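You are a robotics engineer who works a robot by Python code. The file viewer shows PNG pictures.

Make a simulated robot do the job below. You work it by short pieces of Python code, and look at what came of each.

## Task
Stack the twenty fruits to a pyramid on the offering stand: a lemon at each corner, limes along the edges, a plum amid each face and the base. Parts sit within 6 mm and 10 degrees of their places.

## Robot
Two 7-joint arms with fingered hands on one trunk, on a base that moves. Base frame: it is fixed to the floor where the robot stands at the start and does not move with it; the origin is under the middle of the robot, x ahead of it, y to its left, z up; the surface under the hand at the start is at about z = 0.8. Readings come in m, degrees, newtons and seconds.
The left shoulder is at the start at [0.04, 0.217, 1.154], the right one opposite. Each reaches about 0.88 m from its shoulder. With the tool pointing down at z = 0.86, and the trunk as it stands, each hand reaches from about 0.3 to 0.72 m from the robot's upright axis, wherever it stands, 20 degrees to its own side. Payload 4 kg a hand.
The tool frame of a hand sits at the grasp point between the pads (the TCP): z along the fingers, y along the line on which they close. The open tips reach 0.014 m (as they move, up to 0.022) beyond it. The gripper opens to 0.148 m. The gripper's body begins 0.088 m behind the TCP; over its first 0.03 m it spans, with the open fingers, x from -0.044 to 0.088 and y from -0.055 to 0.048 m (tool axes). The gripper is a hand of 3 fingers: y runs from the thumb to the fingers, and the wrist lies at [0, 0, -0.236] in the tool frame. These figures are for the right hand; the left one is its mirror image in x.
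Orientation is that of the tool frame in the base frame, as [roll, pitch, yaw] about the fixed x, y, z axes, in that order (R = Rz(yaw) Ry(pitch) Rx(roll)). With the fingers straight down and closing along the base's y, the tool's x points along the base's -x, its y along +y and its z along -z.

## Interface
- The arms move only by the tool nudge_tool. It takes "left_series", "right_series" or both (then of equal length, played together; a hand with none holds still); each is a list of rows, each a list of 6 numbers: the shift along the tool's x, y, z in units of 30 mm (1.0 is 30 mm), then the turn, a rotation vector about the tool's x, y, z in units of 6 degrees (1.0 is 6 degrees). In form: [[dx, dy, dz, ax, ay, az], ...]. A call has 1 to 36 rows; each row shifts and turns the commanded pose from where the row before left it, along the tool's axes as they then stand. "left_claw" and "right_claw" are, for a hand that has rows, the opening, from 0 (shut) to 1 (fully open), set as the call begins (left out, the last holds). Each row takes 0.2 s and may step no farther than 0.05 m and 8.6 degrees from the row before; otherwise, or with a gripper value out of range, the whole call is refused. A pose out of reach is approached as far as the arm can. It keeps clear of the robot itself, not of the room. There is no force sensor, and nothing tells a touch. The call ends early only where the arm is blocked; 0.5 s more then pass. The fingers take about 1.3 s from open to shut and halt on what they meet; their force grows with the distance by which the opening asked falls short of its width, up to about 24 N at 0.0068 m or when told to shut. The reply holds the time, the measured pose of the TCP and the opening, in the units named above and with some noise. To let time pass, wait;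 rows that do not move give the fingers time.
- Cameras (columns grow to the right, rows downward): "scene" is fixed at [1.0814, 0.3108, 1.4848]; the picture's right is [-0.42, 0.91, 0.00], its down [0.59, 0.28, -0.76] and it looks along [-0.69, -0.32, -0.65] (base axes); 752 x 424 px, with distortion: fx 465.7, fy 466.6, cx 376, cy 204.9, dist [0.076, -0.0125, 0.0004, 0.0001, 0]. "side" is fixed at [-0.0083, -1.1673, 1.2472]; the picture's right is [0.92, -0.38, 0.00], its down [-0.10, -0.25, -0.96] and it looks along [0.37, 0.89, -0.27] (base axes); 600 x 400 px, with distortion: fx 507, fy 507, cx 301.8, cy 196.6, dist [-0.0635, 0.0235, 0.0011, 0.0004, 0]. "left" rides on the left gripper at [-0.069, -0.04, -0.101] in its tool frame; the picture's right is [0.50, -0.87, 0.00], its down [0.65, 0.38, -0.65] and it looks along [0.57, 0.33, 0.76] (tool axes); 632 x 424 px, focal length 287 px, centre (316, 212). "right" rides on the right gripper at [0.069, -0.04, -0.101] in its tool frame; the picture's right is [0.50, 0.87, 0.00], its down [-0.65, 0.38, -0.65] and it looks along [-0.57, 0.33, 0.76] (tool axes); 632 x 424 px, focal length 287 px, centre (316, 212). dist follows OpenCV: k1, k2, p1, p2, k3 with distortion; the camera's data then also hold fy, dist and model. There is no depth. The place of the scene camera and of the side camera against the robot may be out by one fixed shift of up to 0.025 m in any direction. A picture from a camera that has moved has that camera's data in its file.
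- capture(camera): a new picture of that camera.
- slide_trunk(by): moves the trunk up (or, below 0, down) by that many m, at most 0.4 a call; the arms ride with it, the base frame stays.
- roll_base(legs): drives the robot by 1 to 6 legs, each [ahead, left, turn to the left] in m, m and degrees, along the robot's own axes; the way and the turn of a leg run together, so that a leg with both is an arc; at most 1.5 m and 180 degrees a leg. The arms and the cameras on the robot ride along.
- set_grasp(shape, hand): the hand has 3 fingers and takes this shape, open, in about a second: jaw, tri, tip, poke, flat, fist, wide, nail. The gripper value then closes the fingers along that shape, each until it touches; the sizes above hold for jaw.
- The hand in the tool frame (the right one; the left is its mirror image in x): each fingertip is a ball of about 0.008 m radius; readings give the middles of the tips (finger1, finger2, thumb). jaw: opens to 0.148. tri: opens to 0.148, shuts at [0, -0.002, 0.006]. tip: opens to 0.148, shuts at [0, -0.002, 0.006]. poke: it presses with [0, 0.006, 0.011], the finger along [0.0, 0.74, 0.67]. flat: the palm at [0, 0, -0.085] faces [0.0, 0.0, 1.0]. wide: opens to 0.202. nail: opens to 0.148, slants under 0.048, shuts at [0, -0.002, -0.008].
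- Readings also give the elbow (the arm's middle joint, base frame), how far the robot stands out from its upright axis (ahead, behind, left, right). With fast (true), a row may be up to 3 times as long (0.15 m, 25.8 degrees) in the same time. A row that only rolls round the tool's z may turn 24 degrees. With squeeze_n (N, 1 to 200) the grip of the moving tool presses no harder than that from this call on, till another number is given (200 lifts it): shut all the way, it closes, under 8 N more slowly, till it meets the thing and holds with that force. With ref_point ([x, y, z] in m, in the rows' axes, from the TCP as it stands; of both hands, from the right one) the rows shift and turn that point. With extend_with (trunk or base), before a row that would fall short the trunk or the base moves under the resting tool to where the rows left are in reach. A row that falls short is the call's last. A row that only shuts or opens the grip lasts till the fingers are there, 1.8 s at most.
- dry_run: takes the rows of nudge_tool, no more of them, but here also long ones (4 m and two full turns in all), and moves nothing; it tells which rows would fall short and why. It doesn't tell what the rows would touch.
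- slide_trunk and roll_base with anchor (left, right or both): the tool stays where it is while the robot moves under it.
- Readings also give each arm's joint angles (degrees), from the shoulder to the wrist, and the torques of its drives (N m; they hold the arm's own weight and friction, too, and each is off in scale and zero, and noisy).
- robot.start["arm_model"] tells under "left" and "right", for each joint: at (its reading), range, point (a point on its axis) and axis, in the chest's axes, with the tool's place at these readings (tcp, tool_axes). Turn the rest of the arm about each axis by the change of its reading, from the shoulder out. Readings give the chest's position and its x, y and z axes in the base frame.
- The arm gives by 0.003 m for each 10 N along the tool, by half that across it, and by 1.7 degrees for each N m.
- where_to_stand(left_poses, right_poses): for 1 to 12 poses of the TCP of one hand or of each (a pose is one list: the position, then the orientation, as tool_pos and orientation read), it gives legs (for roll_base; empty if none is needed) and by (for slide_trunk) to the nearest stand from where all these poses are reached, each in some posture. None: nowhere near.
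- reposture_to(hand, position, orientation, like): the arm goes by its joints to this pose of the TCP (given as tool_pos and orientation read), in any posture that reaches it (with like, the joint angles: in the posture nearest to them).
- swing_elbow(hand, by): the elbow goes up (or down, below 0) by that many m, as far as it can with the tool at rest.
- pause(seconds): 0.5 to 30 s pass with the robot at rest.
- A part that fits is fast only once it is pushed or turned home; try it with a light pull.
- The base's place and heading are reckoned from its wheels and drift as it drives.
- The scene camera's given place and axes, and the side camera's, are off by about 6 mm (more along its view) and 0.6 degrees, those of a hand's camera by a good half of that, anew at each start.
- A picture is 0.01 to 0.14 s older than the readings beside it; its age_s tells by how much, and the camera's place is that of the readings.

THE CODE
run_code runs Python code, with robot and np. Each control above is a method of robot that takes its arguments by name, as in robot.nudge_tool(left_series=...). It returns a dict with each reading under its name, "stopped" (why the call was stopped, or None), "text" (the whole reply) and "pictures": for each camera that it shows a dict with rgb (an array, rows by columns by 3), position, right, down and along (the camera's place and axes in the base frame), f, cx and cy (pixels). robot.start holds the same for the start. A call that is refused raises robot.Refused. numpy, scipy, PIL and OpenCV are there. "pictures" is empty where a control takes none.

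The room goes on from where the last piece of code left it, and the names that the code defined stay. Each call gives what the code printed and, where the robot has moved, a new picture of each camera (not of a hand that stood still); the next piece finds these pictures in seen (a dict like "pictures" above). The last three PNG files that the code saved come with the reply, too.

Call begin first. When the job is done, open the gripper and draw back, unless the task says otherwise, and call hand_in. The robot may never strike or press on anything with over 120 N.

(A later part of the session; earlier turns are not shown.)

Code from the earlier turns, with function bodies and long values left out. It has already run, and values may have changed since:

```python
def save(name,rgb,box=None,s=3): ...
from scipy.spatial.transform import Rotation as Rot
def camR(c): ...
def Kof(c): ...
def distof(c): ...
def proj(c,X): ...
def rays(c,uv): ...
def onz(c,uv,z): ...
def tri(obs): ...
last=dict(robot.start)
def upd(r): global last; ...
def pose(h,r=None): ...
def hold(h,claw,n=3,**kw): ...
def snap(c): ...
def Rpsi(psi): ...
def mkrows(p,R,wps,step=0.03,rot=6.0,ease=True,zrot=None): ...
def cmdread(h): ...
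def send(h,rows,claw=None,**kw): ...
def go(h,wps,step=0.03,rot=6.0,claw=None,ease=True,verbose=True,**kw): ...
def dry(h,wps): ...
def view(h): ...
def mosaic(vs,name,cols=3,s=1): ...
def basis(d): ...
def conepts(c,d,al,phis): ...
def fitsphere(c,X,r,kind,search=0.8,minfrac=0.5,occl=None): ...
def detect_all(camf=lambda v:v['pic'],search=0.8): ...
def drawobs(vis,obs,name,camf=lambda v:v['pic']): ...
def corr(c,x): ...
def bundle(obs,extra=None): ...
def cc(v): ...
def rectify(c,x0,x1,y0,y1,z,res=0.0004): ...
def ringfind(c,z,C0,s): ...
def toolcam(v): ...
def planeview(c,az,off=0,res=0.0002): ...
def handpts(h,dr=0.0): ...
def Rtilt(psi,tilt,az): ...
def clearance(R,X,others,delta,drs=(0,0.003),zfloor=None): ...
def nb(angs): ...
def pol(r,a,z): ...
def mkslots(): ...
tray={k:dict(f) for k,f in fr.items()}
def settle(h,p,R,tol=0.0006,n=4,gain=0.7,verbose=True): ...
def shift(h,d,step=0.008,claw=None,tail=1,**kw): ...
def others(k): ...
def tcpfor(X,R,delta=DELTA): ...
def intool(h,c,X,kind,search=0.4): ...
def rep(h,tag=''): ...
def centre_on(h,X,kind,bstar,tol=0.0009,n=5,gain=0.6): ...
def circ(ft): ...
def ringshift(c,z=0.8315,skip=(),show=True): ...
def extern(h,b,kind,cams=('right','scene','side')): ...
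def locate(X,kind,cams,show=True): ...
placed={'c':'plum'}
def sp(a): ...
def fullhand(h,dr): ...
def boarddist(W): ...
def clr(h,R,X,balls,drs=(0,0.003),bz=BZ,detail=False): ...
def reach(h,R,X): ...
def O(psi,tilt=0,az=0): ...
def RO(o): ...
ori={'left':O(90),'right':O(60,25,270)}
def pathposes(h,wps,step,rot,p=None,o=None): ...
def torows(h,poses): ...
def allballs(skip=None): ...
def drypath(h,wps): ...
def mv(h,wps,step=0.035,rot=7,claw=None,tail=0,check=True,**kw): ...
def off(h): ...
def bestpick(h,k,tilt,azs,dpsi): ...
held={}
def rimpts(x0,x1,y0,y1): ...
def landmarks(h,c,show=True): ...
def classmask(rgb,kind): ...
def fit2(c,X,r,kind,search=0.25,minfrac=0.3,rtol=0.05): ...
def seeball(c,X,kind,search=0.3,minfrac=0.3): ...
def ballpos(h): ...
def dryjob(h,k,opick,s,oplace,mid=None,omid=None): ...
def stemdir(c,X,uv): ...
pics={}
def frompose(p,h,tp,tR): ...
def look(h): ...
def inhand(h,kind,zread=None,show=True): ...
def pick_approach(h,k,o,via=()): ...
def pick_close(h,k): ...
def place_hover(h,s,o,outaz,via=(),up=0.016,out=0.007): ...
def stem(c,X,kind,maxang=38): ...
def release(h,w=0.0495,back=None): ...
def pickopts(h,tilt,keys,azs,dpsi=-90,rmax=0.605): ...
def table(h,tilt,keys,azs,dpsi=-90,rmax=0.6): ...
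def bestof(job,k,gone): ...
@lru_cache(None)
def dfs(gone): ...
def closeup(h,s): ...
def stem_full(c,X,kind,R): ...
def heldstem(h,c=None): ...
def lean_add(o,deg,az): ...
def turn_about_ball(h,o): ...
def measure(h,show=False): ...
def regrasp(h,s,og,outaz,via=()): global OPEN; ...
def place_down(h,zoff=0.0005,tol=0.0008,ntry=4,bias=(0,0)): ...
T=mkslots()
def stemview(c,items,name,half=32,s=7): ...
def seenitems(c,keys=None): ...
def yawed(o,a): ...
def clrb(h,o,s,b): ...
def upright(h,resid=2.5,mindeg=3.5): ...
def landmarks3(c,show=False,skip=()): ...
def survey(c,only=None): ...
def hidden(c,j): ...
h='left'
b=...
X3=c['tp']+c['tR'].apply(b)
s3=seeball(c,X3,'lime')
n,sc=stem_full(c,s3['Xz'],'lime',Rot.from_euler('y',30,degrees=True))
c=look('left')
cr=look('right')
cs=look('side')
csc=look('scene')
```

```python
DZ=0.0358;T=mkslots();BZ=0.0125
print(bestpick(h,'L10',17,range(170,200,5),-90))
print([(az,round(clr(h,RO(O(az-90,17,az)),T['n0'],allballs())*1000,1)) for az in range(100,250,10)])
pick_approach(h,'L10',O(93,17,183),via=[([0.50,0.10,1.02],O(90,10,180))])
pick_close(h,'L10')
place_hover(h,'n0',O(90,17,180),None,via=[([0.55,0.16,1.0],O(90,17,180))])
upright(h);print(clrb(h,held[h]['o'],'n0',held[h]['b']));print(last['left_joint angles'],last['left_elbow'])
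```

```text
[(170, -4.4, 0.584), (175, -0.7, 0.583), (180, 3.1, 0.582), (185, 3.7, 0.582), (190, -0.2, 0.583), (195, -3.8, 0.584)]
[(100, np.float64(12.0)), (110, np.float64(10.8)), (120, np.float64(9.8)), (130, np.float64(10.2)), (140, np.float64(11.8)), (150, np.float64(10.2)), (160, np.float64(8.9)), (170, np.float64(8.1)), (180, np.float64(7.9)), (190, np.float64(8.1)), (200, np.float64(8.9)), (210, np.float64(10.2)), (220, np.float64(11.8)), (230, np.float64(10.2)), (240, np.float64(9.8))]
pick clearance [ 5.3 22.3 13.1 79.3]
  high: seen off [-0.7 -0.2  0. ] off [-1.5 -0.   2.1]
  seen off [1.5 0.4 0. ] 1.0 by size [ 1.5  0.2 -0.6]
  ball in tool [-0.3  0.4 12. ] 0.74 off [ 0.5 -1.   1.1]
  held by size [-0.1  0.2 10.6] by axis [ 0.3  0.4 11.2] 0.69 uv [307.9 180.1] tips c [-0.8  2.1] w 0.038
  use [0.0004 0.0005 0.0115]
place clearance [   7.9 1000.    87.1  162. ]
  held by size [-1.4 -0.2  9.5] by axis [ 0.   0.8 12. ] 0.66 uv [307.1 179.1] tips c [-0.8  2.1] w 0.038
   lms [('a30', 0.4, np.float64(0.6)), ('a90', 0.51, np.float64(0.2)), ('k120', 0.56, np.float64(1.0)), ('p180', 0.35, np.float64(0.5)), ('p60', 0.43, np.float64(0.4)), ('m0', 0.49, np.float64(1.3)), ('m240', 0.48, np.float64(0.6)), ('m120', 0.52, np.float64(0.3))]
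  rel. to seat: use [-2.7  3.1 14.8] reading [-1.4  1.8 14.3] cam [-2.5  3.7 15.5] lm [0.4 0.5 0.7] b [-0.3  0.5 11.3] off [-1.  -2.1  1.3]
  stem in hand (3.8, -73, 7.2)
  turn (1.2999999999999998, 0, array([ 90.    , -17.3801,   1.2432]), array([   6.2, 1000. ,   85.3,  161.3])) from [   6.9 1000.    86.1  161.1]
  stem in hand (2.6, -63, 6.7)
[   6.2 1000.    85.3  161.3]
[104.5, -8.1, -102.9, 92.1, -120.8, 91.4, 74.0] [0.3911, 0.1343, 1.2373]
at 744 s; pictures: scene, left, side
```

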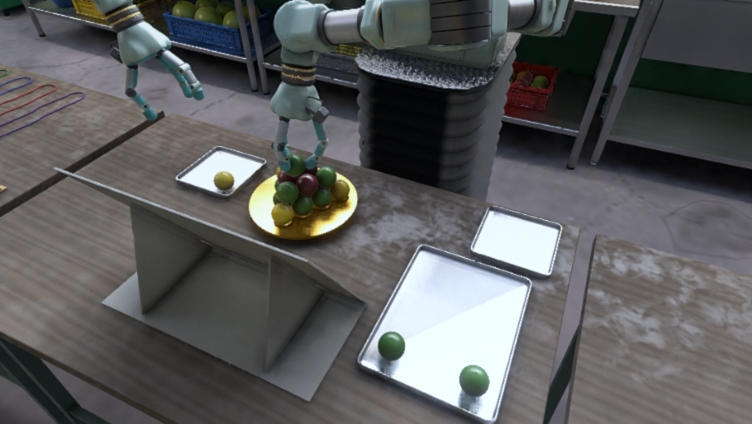

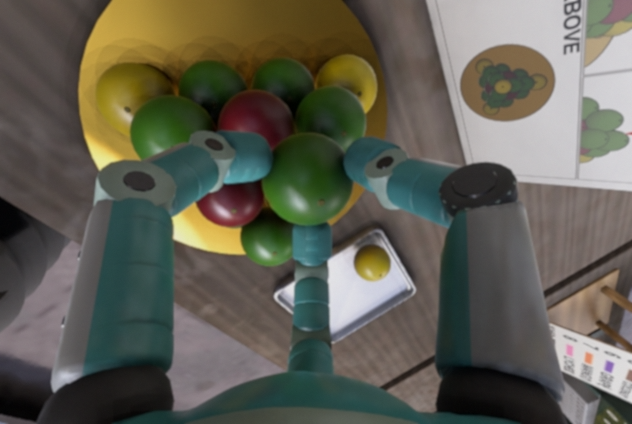

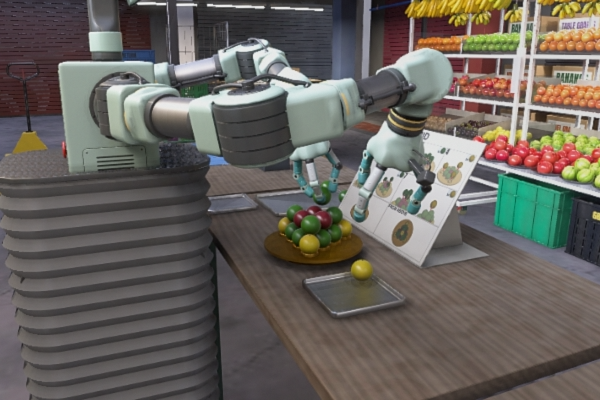

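```python
place_down(h,zoff=0.0014);heldstem(h);closeup(h,'n0');print(landmarks3(pics['m'],True));extern(h,held[h]['b'],'lime',('right','side'));print(T['n0'])
```

```text
rel. to seat: use [-2.1  4.  14.9] reading [-0.3  3.2 15.3] cam [-2.7  4.  15.7] lm [-0.4 -0.1  1. ] b [-0.3  0.5 11.3] off [ 0.  -1.   2.2]
  rel. to seat: use [1.3 0.6 4.8] reading [2.4 0.4 6.6] cam [1.8 0.5 4.7] lm [ 0.7 -0.2  0.2] b [-0.2  0.5 11.4] off [0.6 0.1 3.5]
  rel. to seat: use [1.1 0.5 4.5] reading [2.2 0.3 6.4] cam [1.6 0.4 4.6] lm [ 0.7 -0.1  0.4] b [-0.2  0.4 11.5] off [1.1 0.4 3.4]
  rel. to seat: use [ 0.1 -0.4  5.5] reading [ 1.6 -1.   6.1] cam [-0.3 -0.3  6.3] lm [-0.3  0.   0.9] b [-0.2  0.5 11.4] off [ 1.1 -0.6  3.1]
  rel. to seat: use [-0.9 -1.1  1.2] reading [-0.2 -2.5  1.6] cam [-0.4 -0.8  1.8] lm [0.6 0.2 0.7] b [-0.3  0.5 11.4] off [-0.6 -2.3  1.5]
  rel. to seat: use [-0.  -1.1  2.3] reading [ 0.7 -1.4  3.2] cam [ 0.1 -1.7  3.1] lm [ 0.2 -0.8  1. ] b [-0.2  0.5 11.5] off [-0.1 -1.8  3.2]
  rel. to seat: use [-0.1 -0.3  1.3] reading [ 1.  -1.8  2.4] cam [-0.1  0.6  1.9] lm [0.1 0.8 0.8] b [-0.2  0.5 11.5] off [ 0.1 -2.7  2.9]
  stem in hand (2.3, -79, 7.1)
   lms [('a90', 0.46, np.float64(0.4)), ('k120', 0.52, np.float64(0.5)), ('p180', 0.55, np.float64(0.7)), ('p60', 0.42, np.float64(0.6)), ('m0', 0.42, np.float64(0.2)), ('m240', 0.47, np.float64(0.7)), ('m120', 0.47, np.float64(0.3))]
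[0.0001 0.0008 0.0008]
  ball by readings [ 0.4651 -0.1478  0.92  ]
   right 0.57 ray offset mm [-0.6 -0.3 -0.9]
   side 0.5 ray offset mm [-1.7  0.7 -0.2]
   tri [ 0.4646 -0.1447  0.9185]
[ 0.4641 -0.146   0.9176]
at 748 s; pictures: scene, left, side, a.png
```

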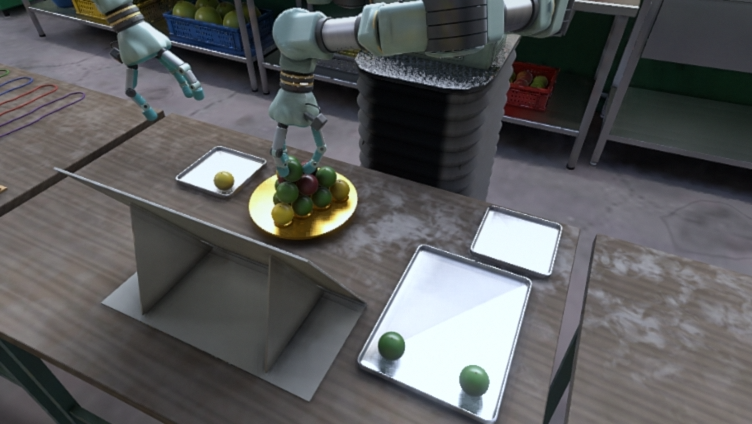

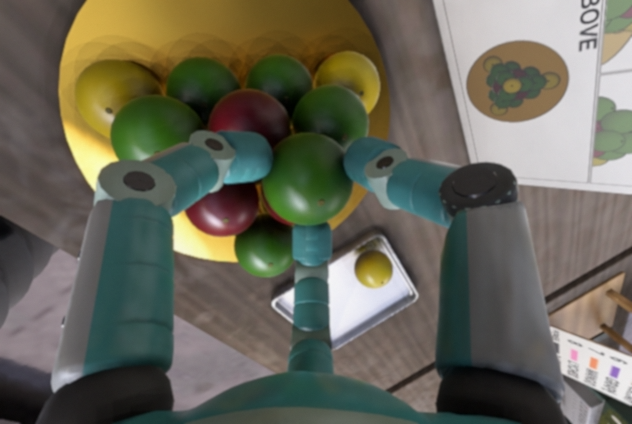

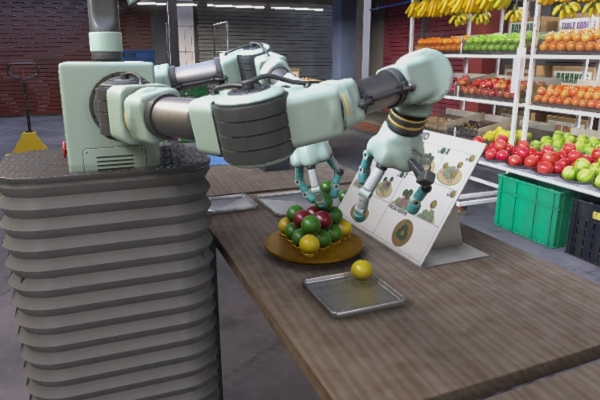

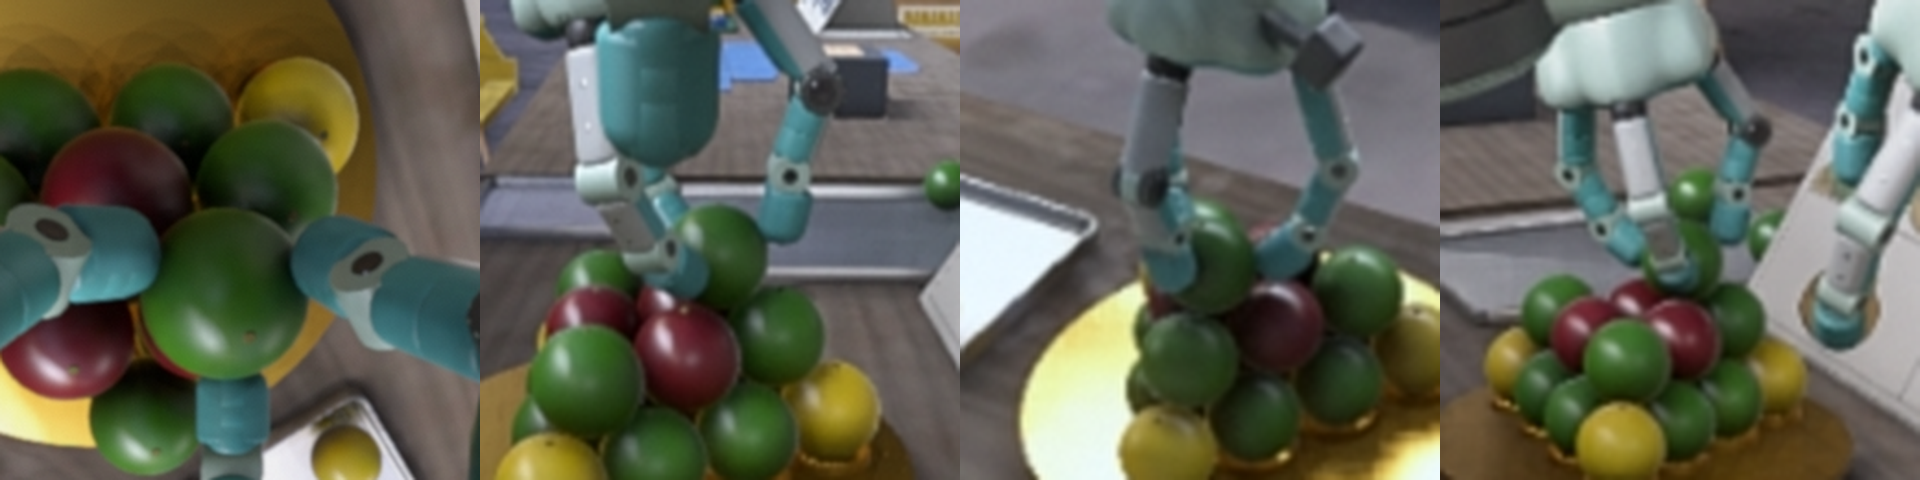

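```python
o0=seeball(look('right'),T['n0'],'lime')
release(h)
o1=seeball(look('right'),T['n0'],'lime');print('drop px',o1['uv']-o0['uv'])
mv(h,[([0.50,0.08,1.04],O(90,15,180))])
res=[]
for ps in (50,60,70,170,180):
    for az in range(120,250,15):
        o=O(ps,16,az);m=clr(h,RO(o),T['n240'],allballs())
        res.append((round(m*1000,1),ps,az,round(reach(h,RO(o),T['n240']),3)))
res.sort(reverse=True);print(res[:12])
for dpsi in (-150,-120,-135):
    print(dpsi,bestpick(h,'L11',16,range(150,240,10),dpsi))
```

```text
a30 0.47 off [-0.1 -0.1] stem (37.7, 134, 2.9)
    a90 0.52 off [-0.9  0. ] stem (21.4, -89, 2.5)
    k120 0.59 off [ 0.4 -0. ] stem (6.8, 138, 33.8)
    p60 0.5 off [0.  0.5] stem (3.8, -128, 10.2)
    m0 0.61 off [-1.2 -0. ] stem (6.0, 4, 3.4)
    m240 0.68 off [-1.  -0.6] stem (3.7, 60, 5.3)
    m120 0.58 off [-0.1  0.2] stem (4.6, 6, 7.7)
    n0 0.9 off [-0.2  0.5] stem (2.6, 10, 7.9)
drop px [ 0.0796 -0.6174]
[(np.float64(9.6), 180, 165, np.float64(0.487)), (np.float64(9.6), 60, 165, np.float64(0.487)), (np.float64(9.6), 60, 150, np.float64(0.479)), (np.float64(9.4), 180, 150, np.float64(0.479)), (np.float64(9.0), 60, 135, np.float64(0.477)), (np.float64(8.8), 180, 135, np.float64(0.477)), (np.float64(8.2), 180, 180, np.float64(0.499)), (np.float64(8.2), 60, 180, np.float64(0.499)), (np.float64(7.8), 180, 240, np.float64(0.567)), (np.float64(7.8), 180, 120, np.float64(0.479)), (np.float64(7.8), 60, 240, np.float64(0.567)), (np.float64(7.8), 60, 120, np.float64(0.479))]
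-150 [(150, 8.2, 0.605), (160, 8.2, 0.598), (170, 8.2, 0.593), (180, 8.2, 0.591), (190, 8.2, 0.59), (200, 8.2, 0.592), (210, 8.2, 0.596), (220, 8.2, 0.602), (230, 8.2, 0.61)]
-120 [(150, 9.6, 0.605), (160, 9.6, 0.598), (170, 9.6, 0.593), (180, 9.6, 0.591), (190, 9.6, 0.59), (200, 9.6, 0.592), (210, 9.6, 0.596), (220, 9.6, 0.602), (230, 9.6, 0.61)]
-135 [(150, 8.6, 0.605), (160, 8.6, 0.598), (170, 8.6, 0.593), (180, 8.6, 0.591), (190, 8.6, 0.59), (200, 8.6, 0.592), (210, 8.6, 0.596), (220, 8.6, 0.602), (230, 8.6, 0.61)]
at 755 s; pictures: scene, left, side
```

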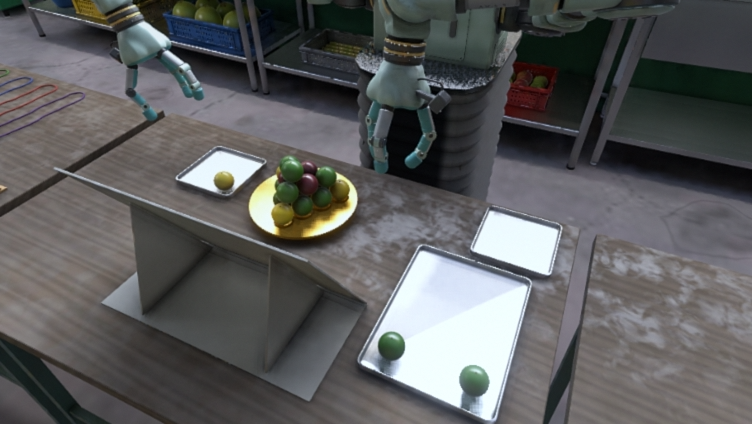

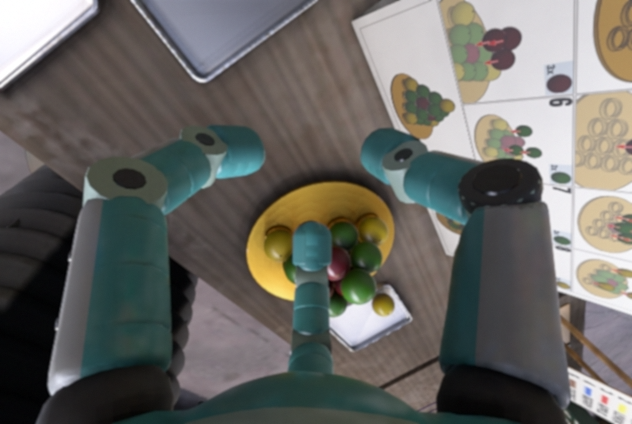

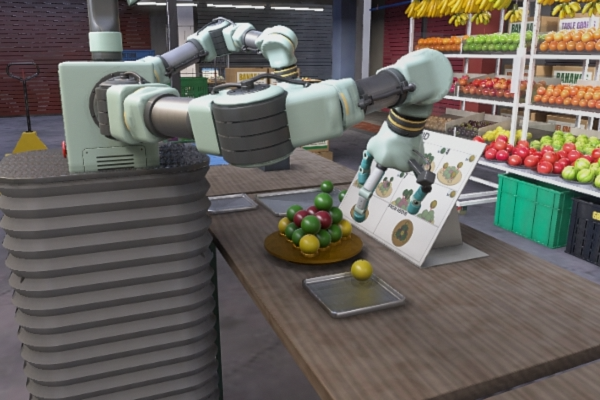

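```python
pick_approach(h,'L11',O(85,16,190))
pick_close(h,'L11')
place_hover(h,'n240',O(60,16,165),210,via=[([0.54,0.16,1.01],O(70,16,175))],out=0.005)
upright(h);print(clrb(h,held[h]['o'],'n240',held[h]['b']));print(last['left_joint angles'],last['left_elbow'])
```

```text
pick clearance [ 64.4   9.3  11.3 145.1]
  high: seen off [-0.8  0.9  0. ] off [-0.7 -0.2  2.5]
  seen off [-0.6 -1.2  0. ] 0.98 by size [-0.6 -1.   0.6]
  ball in tool [-1.5 -0.  12. ] 0.66 off [-0.7 -2.5  1.9]
  ball in tool [-1.5 -0.5 11.5] 0.67 off [-1.  -1.   1.2]
  ball in tool [ 0.5  0.7 13.2] 0.68 off [-0.  -0.9  2.1]
  held by size [ 0.6  0.5 12.6] by axis [ 1.1  0.8 13.4] 0.79 uv [308.3 179.1] tips c [-0.   2.5] w 0.0373
  use [0.001  0.0007 0.0132]
place clearance [   9.6 1000.    85.4  198.5]
  held by size [ 0.2 -0.1 11.8] by axis [ 0.8  0.3 12.9] 0.7 uv [308.8 178.8] tips c [-0.5  2.3] w 0.0385
   lms [('p60', 0.58, np.float64(0.2)), ('m120', 0.65, np.float64(0.2)), ('n0', 0.84, np.float64(0.2))]
  rel. to seat: use [-5.  -1.6 14.5] reading [-3.9 -3.1 16.5] cam [-4.9 -1.2 14.1] lm [ 0.2  0.2 -0.2] b [ 0.7  0.3 12.8] off [-1.1 -2.6  3.4]
  stem in hand (1.0, -63, 7.4)
[  10.1 1000.    86.   198.7]
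[106.1, -10.8, -102.5, 95.5, -117.4, 87.2, 51.7] [0.3809, 0.121, 1.2438]
at 773 s; pictures: scene, left, side
```

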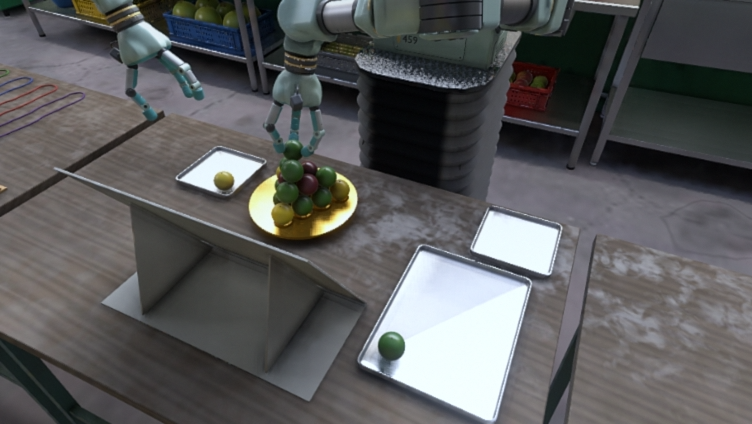

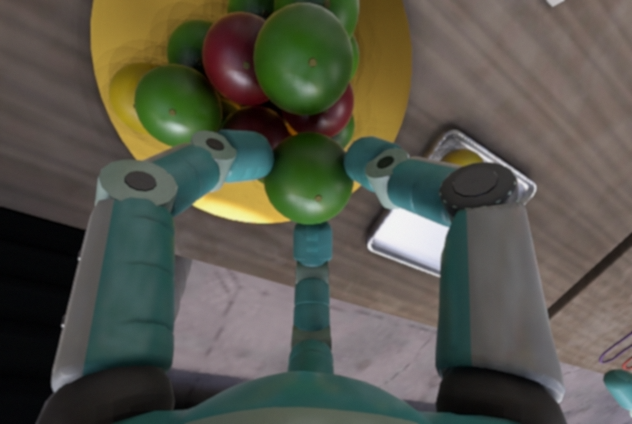

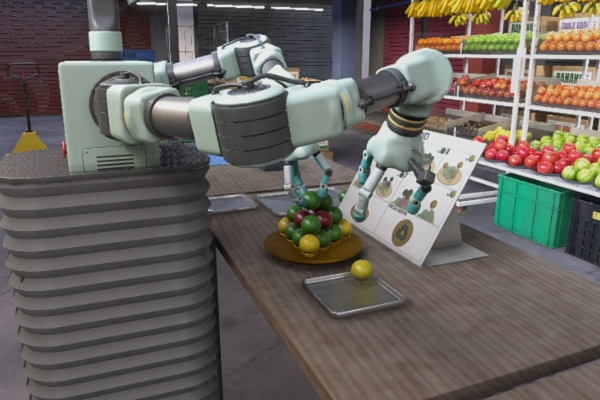

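```python
place_down(h,zoff=0.0013);heldstem(h);closeup(h,'n240');release(h)
BZ=0.013
print(bestpick(h,'L9',32,range(120,170,10),-90))
pick_approach(h,'L9',O(45,32,135),via=[([0.44,-0.08,1.04],O(55,18,160)),([0.55,0.16,1.02],O(48,28,140))])
pick_close(h,'L9')
place_hover(h,'n120',O(30,32,120),120,via=[([0.54,0.16,1.01],O(38,32,128))])
upright(h);print(clrb(h,held[h]['o'],'n120',held[h]['b']));print(last['left_joint angles'],last['left_elbow'])
```

```text
rel. to seat: use [-4.9 -1.5 14.7] reading [-3.7 -3.1 16.6] cam [-4.8 -1.2 14.3] lm [ 0.2  0.2 -0.2] b [ 0.7  0.2 12.8] off [-1.1 -2.6  3.4]
  rel. to seat: use [0.5 0.8 5.9] reading [ 1.8 -0.2  6.4] cam [-0.1  0.1  6. ] lm [-0.4 -0.9  0.2] b [ 1.   0.4 12.8] off [-0.1 -1.1  3. ]
  rel. to seat: use [0.3 0.6 5.6] reading [ 1.6 -0.4  6. ] cam [-0.2 -0.1  5.8] lm [-0.4 -0.9  0.2] b [ 1.   0.4 12.8] off [ 0.1 -0.7  2.6]
  rel. to seat: use [-0.6 -0.4  4.8] reading [-0.5 -2.   4.7] cam [ 0.5 -0.3  4.9] lm [ 1.2 -0.1  0.1] b [ 1.1  0.6 13. ] off [-1.6 -1.8  1.4]
  rel. to seat: use [1.2 0.1 4. ] reading [ 1.4 -1.4  3.4] cam [ 1.7 -0.1  4.3] lm [ 0.7 -0.4  0.3] b [-0.1 -0.9 12.1] off [-0.7 -1.7  2.3]
  rel. to seat: use [0.6 0.  1.7] reading [ 1.  -1.   1.9] cam [ 1.7 -0.8  2.1] lm [ 1.3 -1.   0.5] b [ 0.8  0.5 13. ] off [-0.2 -1.2  2.7]
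  stem in hand (2.3, 169, 7.1)
    p60 0.6 off [ 1.8 -0.7] stem (3.2, -135, 7.9)
    m120 0.62 off [ 1.7 -0.8] stem (3.9, -3, 8.1)
    n0 0.85 off [ 1.7 -1.2] stem (2.5, -5, 9.2)
    n240 0.7 off [ 2.4 -0.5] stem (5.1, -93, 7.8)
[(120, 7.5, 0.596), (130, 7.5, 0.576), (140, 7.5, 0.559), (150, 7.5, 0.545), (160, 7.5, 0.535)]
pick clearance [288.8  20.7   7.5  52.8]
  high: seen off [-0.8 -0.2  0. ] off [ 0.2 -1.5  2.3]
  seen off [-0.5 -0.7  0. ] 0.94 by size [-0.5 -0.7  0.1]
  ball in tool [-0.3  0.6 13. ] 0.85 off [ 0.2 -1.7  0.8]
  held by size [ 0.  -1.  10.9] by axis [ 0.5 -0.7 11.8] 0.76 uv [310.1 178.9] tips c [-0.6  1.1] w 0.0385
  use [ 0.0007 -0.0006  0.0121]
place clearance [   4.5 1000.    82.   197. ]
  held by size [-0.4 -0.9 11.1] by axis [ 1.   0.  13.7] 0.6 uv [309.5 178. ] tips c [0.2 1.3] w 0.0378
   lms [('a30', 0.36, np.float64(0.9)), ('p60', 0.4, np.float64(0.1)), ('m0', 0.38, np.float64(0.1)), ('n0', 0.82, np.float64(0.1))]
  rel. to seat: use [-3.9  4.8 13.7] reading [-4.3  4.  15.4] cam [-4.8  5.6 13.5] lm [-1.   0.8 -0. ] b [ 0.5 -0.3 12.7] off [-1.7 -1.4  3.9]
  stem in hand (7.7, -131, 6.0)
  turn (5.2, 0, array([ 30.    , -12.5885,  31.6373]), array([   4.2, 1000. ,   78.8,  194.4])) from [   4.3 1000.    81.9  196.8]
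  stem in hand (1.3, -135, 6.6)
[   4.2 1000.    78.8  194.4]
[95.0, 15.6, -98.6, 119.0, -129.8, 64.1, 34.7] [0.3993, 0.288, 1.181]
at 802 s; pictures: scene, left, side, a.png
```

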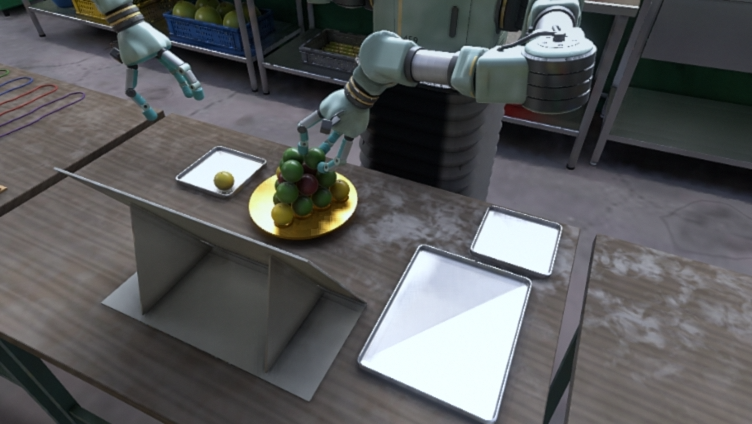

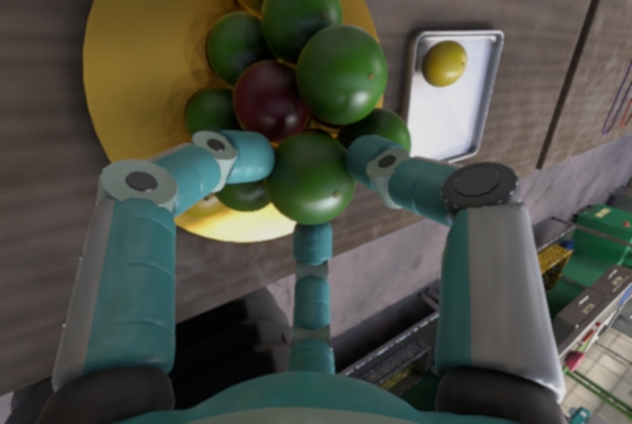

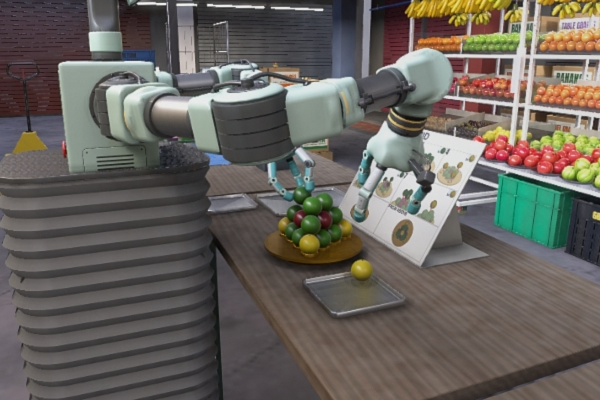

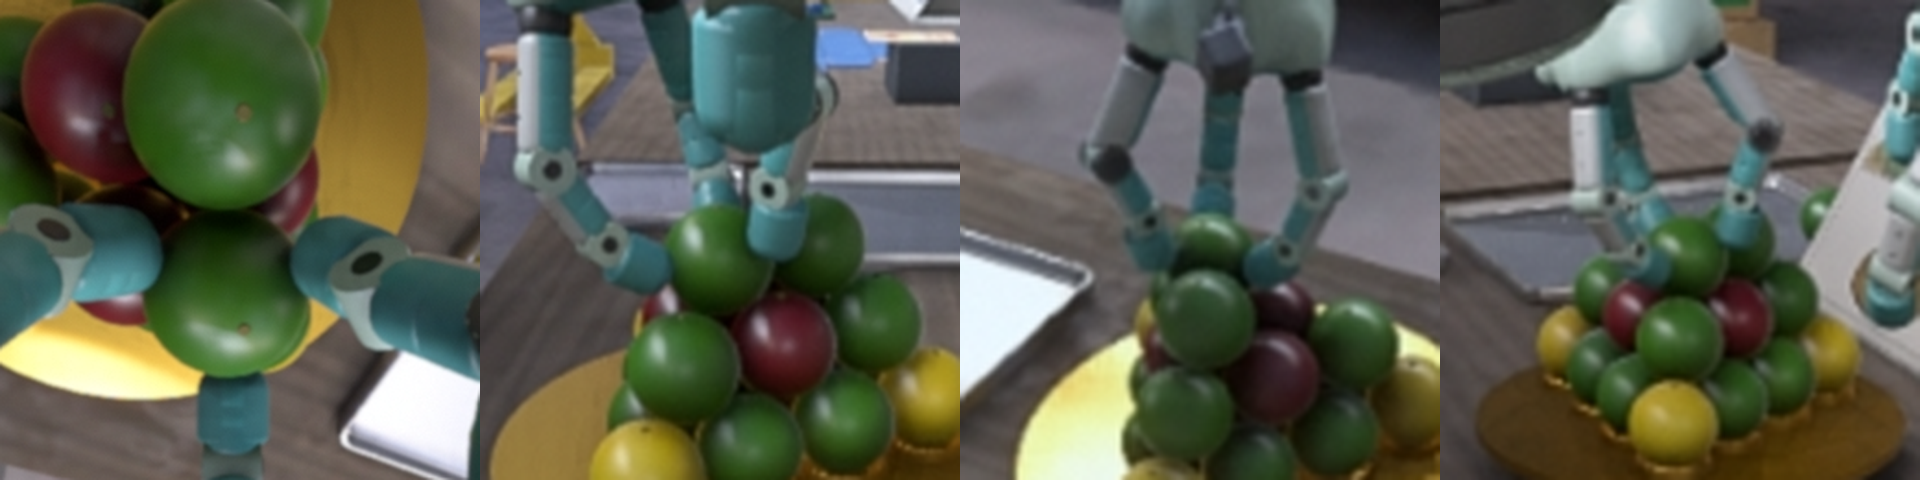

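```python
place_down(h,zoff=0.0013);heldstem(h);closeup(h,'n120');survey(pics['m'])
```

```text
rel. to seat: use [-3.4  4.9 13.6] reading [-3.3  4.6 14.1] cam [-3.7  4.5 14.2] lm [-0.3 -0.5  0.7] b [ 0.7 -0.5 12.5] off [-0.6 -0.9  2.6]
  rel. to seat: use [1.8 1.8 6. ] reading [1.6 0.9 6. ] cam [2.3 1.7 6.6] lm [ 0.5 -0.2  0.6] b [ 0.1 -0.5 12. ] off [ 0.9 -0.1  3.3]
  rel. to seat: use [-0.2  0.7  4.6] reading [-1.  -0.2  5.2] cam [-0.7  1.9  5.1] lm [-0.6  1.2  0.6] b [ 0.1 -0.4 12. ] off [-0.8 -0.5  2.4]
  rel. to seat: use [ 0.3 -0.7  2.3] reading [ 0.1 -1.9  2.6] cam [ 0.2 -0.3  2.5] lm [-0.1  0.3  0.2] b [-0.4 -0.2 11.7] off [ 0.1 -2.2  2.3]
  rel. to seat: use [-0.2 -0.1  1.5] reading [-0.4 -1.2  2.2] cam [-0.3  0.   1.8] lm [-0.2  0.   0.4] b [-0.5 -0.5 11.5] off [-0.4 -2.   2.3]
  stem in hand (2.3, -96, 6.0)
    n0 0.8 off [-0.1 -0.2] stem (3.0, -32, 9.0)
at 805 s; pictures: scene, left, side, a.png
```

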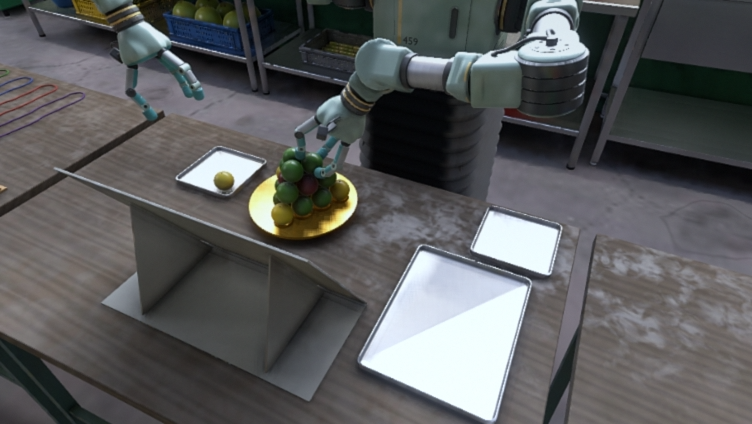

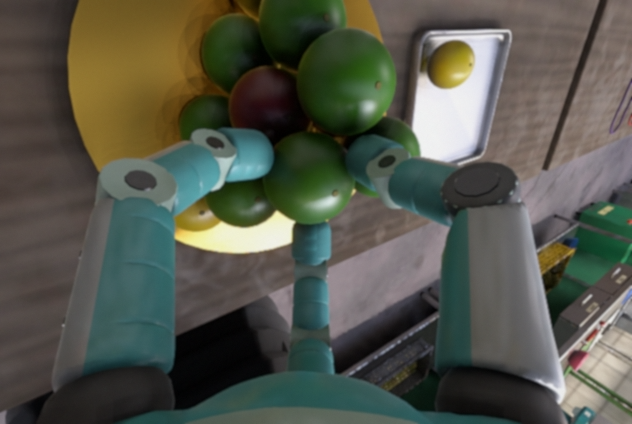

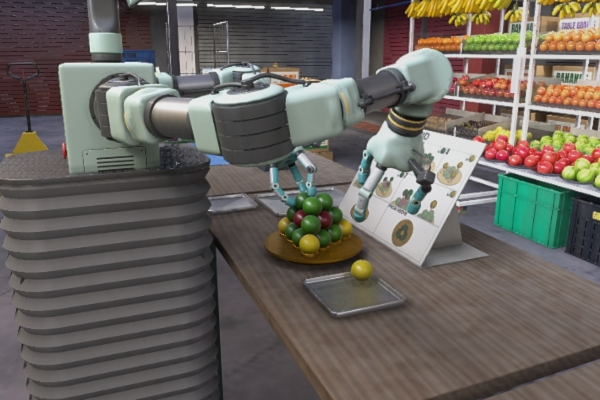

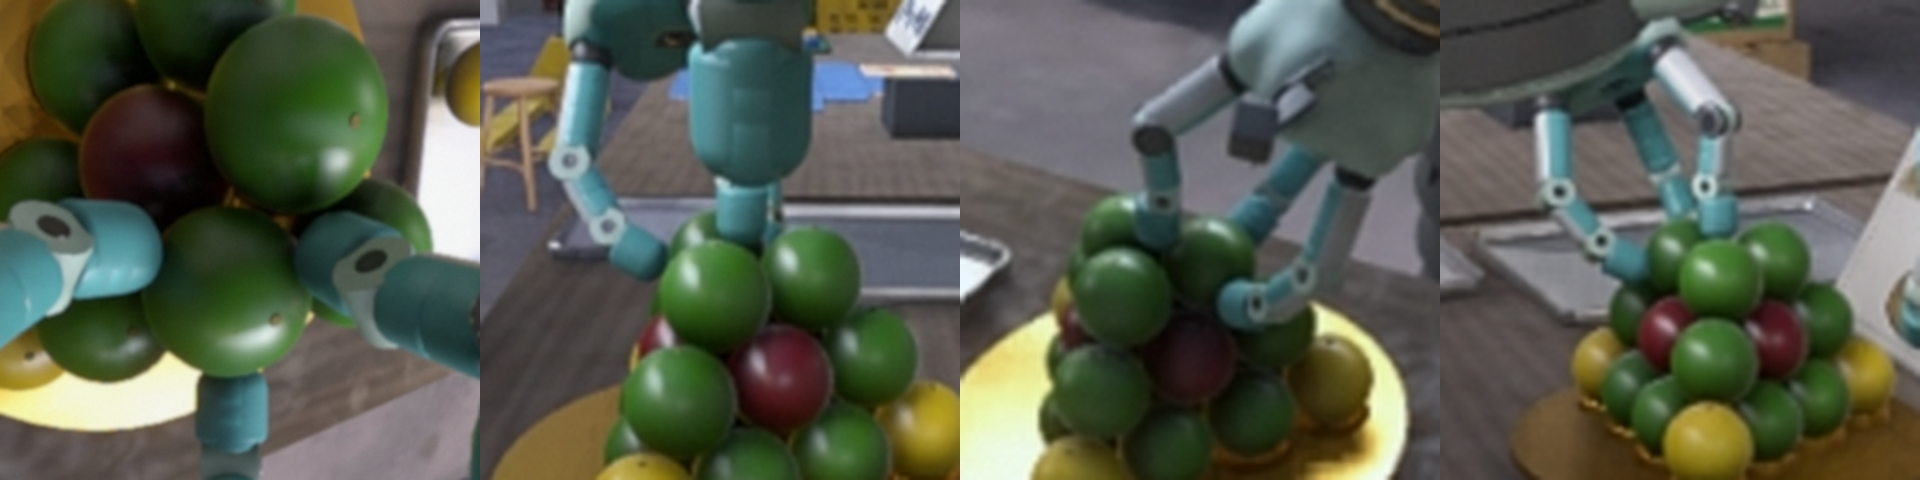

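```python
release(h)
mv('left',[([0.44,-0.11,1.035],O(90))],claw=0.7,tail=1)
c=look('left');survey(c);print(landmarks3(c,True))
save('b.png',c['rgb'],(200,20,440,220),4)
OBSL=([0.44,0.13,1.03],O(120,25,90))
mv('left',[([0.44,0.02,1.06],O(105,10,90)),OBSL],tail=1)
cr=look('right');cs=look('side');csc=look('scene');cl=look('left')
for j in ('n0','n120','n240','m0','m120','m240','p300','p60'):
    ob=[(cc_,o['uv']) for cc_ in (cr,cs,c,csc,cl) if not hidden(cc_,j) for o in [seeball(cc_,T[j],placed[j],0.2,0.4)] if o]
    if len(ob)>1: X,e=tri(ob);print(j,((X-T[j])*1000).round(1),np.round(e,1))
```

```text
p60 0.43 off [1.7 2.3] stem (37.8, 161, 1.9)
    n0 0.88 off [0.9 1.1] stem (3.4, -42, 9.8)
    n120 0.91 off [1.2 0.8] stem (1.2, -11, 7.5)
    a90 0.49 off [0.5 1.1] stem (25.7, -47, 2.1)
    k120 0.61 off [-1.   0.9] stem (1.5, 129, 23.1)
    k0 0.64 off [ 0.6 -0.2] stem (5.3, -2, 19.8)
    m0 0.69 off [0.3 0.4] stem (3.0, -32, 2.4)
    m120 0.68 off [ 0.2 -0.3] stem (3.9, -3, 3.7)
    n0 0.81 off [-0.   0.2] stem (3.6, -27, 6.7)
    n240 0.67 off [-0.3 -0.7] stem (3.4, -42, 4.5)
    n120 0.79 off [ 0.4 -0.3] stem (1.9, 14, 5.8)
   lms [('a30', 0.38, np.float64(0.6)), ('a90', 0.49, np.float64(1.0)), ('k120', 0.61, np.float64(1.2)), ('k0', 0.64, np.float64(0.4)), ('p60', 0.4, np.float64(0.2)), ('m0', 0.69, np.float64(0.3)), ('m120', 0.68, np.float64(0.4)), ('n0', 0.81, np.float64(0.3)), ('n240', 0.67, np.float64(0.6)), ('n120', 0.79, np.float64(0.5))]
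[0.0002 0.0003 0.0006]
n0 [-0.   0.8 -0.2] [0.4 0.4 0.7 0.8 0.7]
n120 [ 0.2  0.4 -1.8] [1.6 0.6 0.8]
n240 [0.6 0.6 0.3] [0.6 0.4 1.4 0.6]
m0 [ 0.5  0.4 -0.4] [0.2 0.5 0.3 0.6 0.7]
m120 [0.8 1.2 0.3] [1.4 0.7 0.5]
m240 [ 0.7 -0.2  0.9] [0.7 0.4]
p300 [1.8 0.2 0.4] [0.2 0.1]
p60 [2.2 4.1 2.3] [0.2 0.3]
at 816 s; pictures: scene, left, side, b.png
```

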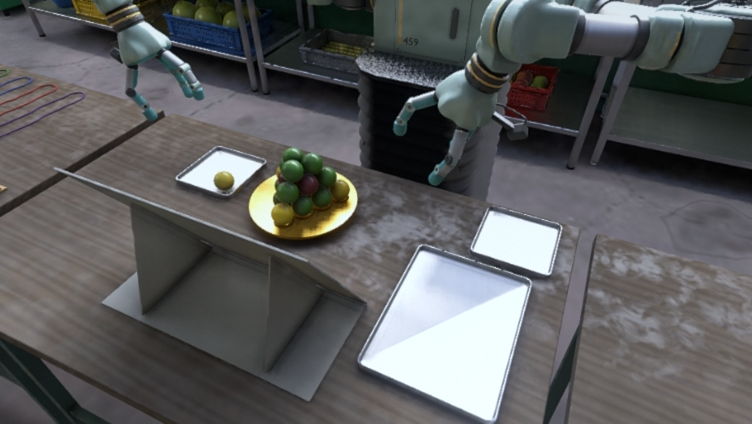

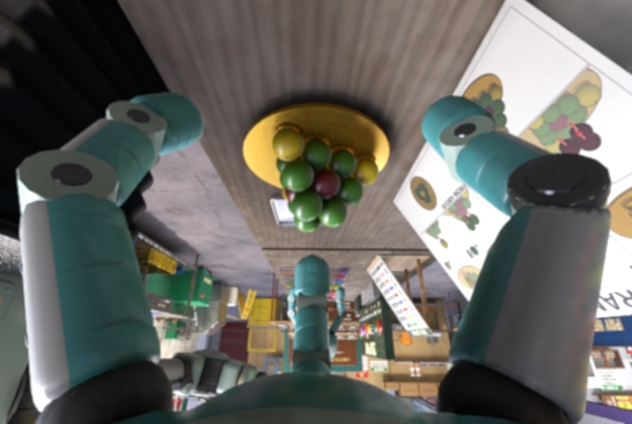

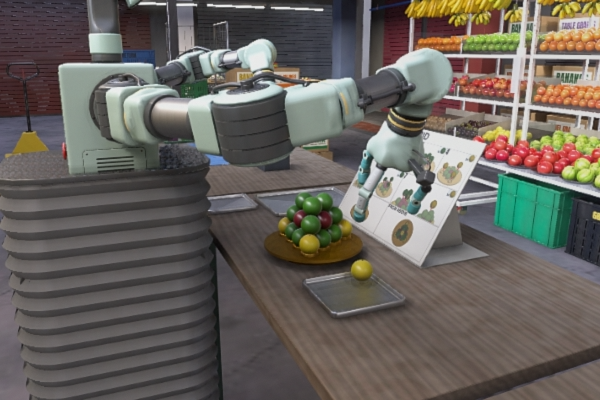

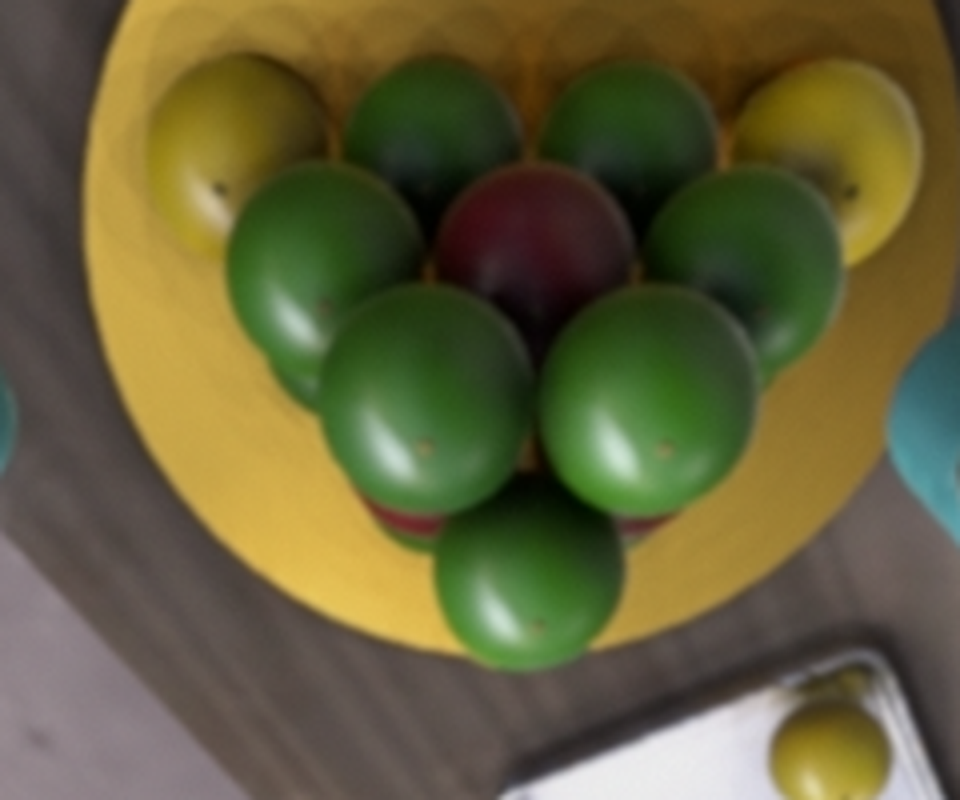

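```python
h='right';BZ=0.012
print(bestpick(h,'Y3',0,range(105,180,15),-90))
pick_approach(h,'Y3',O(45))
pick_close(h,'Y3')
place_hover(h,'top',O(30),None,via=[([0.46,-0.33,1.02],O(40))])
upright(h);print(clrb(h,held[h]['o'],'top',held[h]['b']));extern(h,held[h]['b'],'lemon',('left','scene','side'));print(T['top'])
```

```text
[(105, 12.9, 0.445), (120, 13.1, 0.445), (135, 12.9, 0.445), (150, 12.9, 0.445), (165, 12.9, 0.445)]
pick clearance [ 71.   12.9  20.7 125.8]
  high: seen off [-0.3  1.6  0. ] off [ 3.8 -0.9  0.7]
  seen off [-0.6 -0.6  0. ] 0.98 by size [-0.7 -1.   0.8]
  ball in tool [-1.5  1.1 13.6] 0.85 off [ 0.9 -0.6 -1.2]
  held by size [-0.5 -1.  10.6] by axis [-0.3 -1.1 10.3] 0.69 uv [317.1 180.7] tips c [-0.5 -1.5] w 0.0382
  use [-0.0011 -0.0006  0.0117]
place clearance [  20.8 1000.   128.4  208.3]
  held by size [-0.1 -0.9 10.8] by axis [-0.5 -0.7 11.3] 0.74 uv [317.7 180.1] tips c [-0.3 -0.4] w 0.0383
   lms [('m240', 0.46, np.float64(0.3)), ('n240', 0.86, np.float64(0.1))]
  rel. to seat: use [-2.  -1.4 11.1] reading [-0.6  0.1 11.5] cam [-3.3  0.7 11.3] lm [-1.4  2.6  0.2] b [-0.9 -0.4 12.1] off [ 0.9  0.9 -0.7]
  stem in hand (3.2, -4, 45.0)
[  20.1 1000.   127.8  208.2]
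  ball by readings [ 0.4378 -0.1459  0.9649]
   left 0.38 ray offset mm [-0.6  0.4 -1.1]
   scene 0.55 ray offset mm [ 0.6  1.7 -2.3]
   side 0.62 ray offset mm [ 0.3 -0.4 -1.1]
   tri [ 0.4381 -0.1446  0.9634]
[ 0.4384 -0.146   0.9534]
at 831 s; pictures: scene, right, side
```

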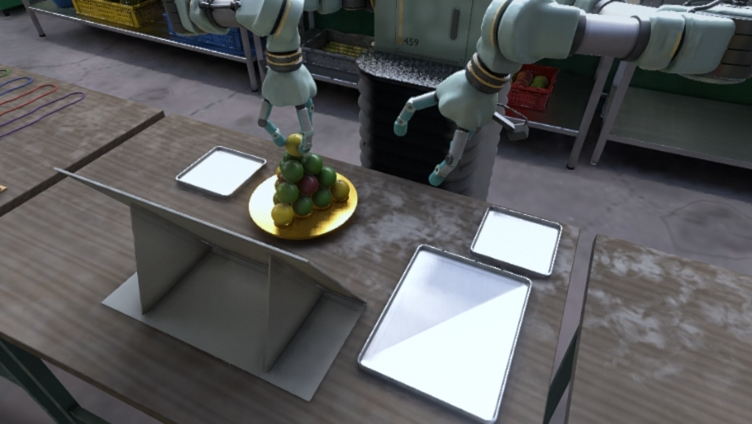

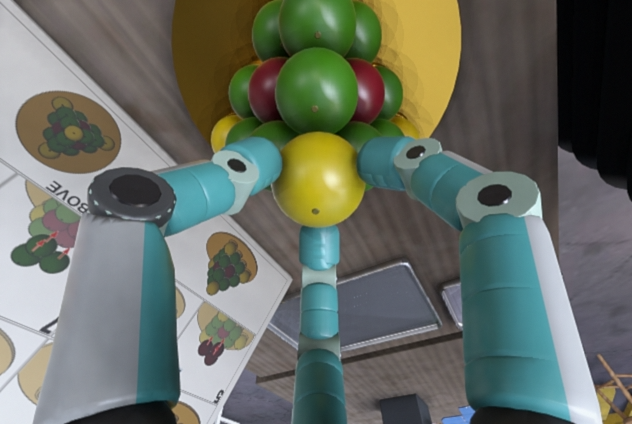

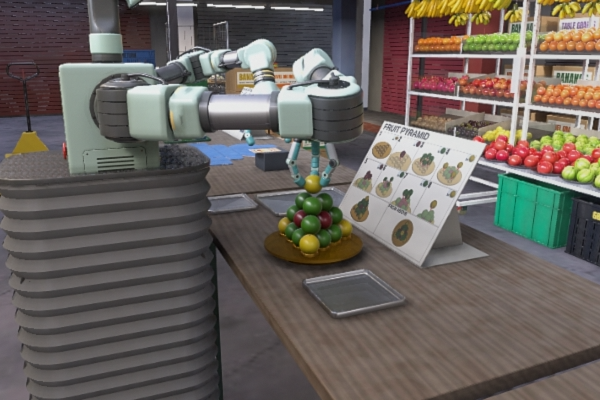

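```python
place_down(h,zoff=0.0024,bias=(-0.0005,-0.0008));heldstem(h);closeup(h,'top');extern(h,held[h]['b'],'lemon',('left','scene','side'))
def relray(c,X,kind):
    o=seeball(c,X,kind,0.25,0.3)
    if o is None: return None
    v=X-c['position'];return ((o['d']*(v@o['d'])-v)*1000).round(1)
for k in ('left','scene','side'):
    c=look(k);print(k,[(j,relray(c,T[j],kd)) for j,kd in (('top','lemon'),('n0','lime'),('n120','lime'),('n240','lime'))])
```

```text
rel. to seat: use [-2.  -1.4 11.1] reading [-0.7  0.2 11.4] cam [-3.4  0.7 11.2] lm [-1.3  2.6  0.2] b [-0.9 -0.4 12. ] off [ 0.9  0.9 -0.7]
  rel. to seat: use [-1.2 -0.8  6.2] reading [-0.3  0.7  3.7] cam [-1.3  0.4  6.7] lm [0.  1.5 0.3] b [-0.9 -0.5 12. ] off [-0.2  0.8 -3.3]
  rel. to seat: use [-0.9 -0.3  3. ] reading [-0.2  1.5  1.9] cam [-0.4  1.3  3.1] lm [ 0.6  2.  -0. ] b [-0.9 -0.5 12. ] off [-0.5  1.6 -2.1]
  stem in hand (3.2, -4, 46.6)
  ball by readings [ 0.4382 -0.1445  0.9553]
   left 0.55 ray offset mm [-0.2  0.3 -0.9]
   scene 0.54 ray offset mm [ 0.7  1.3 -2. ]
   side 0.64 ray offset mm [ 1.1 -0.6 -0.2]
   tri [ 0.4391 -0.1433  0.9543]
left [('top', array([-0.5, -0.1,  0.4])), ('n0', array([-0.5,  0.3, -0.7])), ('n120', array([ 0.5, -0. ,  0. ])), ('n240', None)]
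scene [('top', array([-0.6,  1.9, -1.1])), ('n0', array([ 0.1,  1.2, -1.1])), ('n120', array([ 0.3,  1.9, -1.9])), ('n240', None)]
side [('top', array([0.6, 0.3, 1.9])), ('n0', array([ 1.1, -0.4,  0.4])), ('n120', array([-0.6,  0.4,  0.3])), ('n240', array([1.1, 0. , 1.6]))]
at 833 s; pictures: scene, right, side, a.png
```

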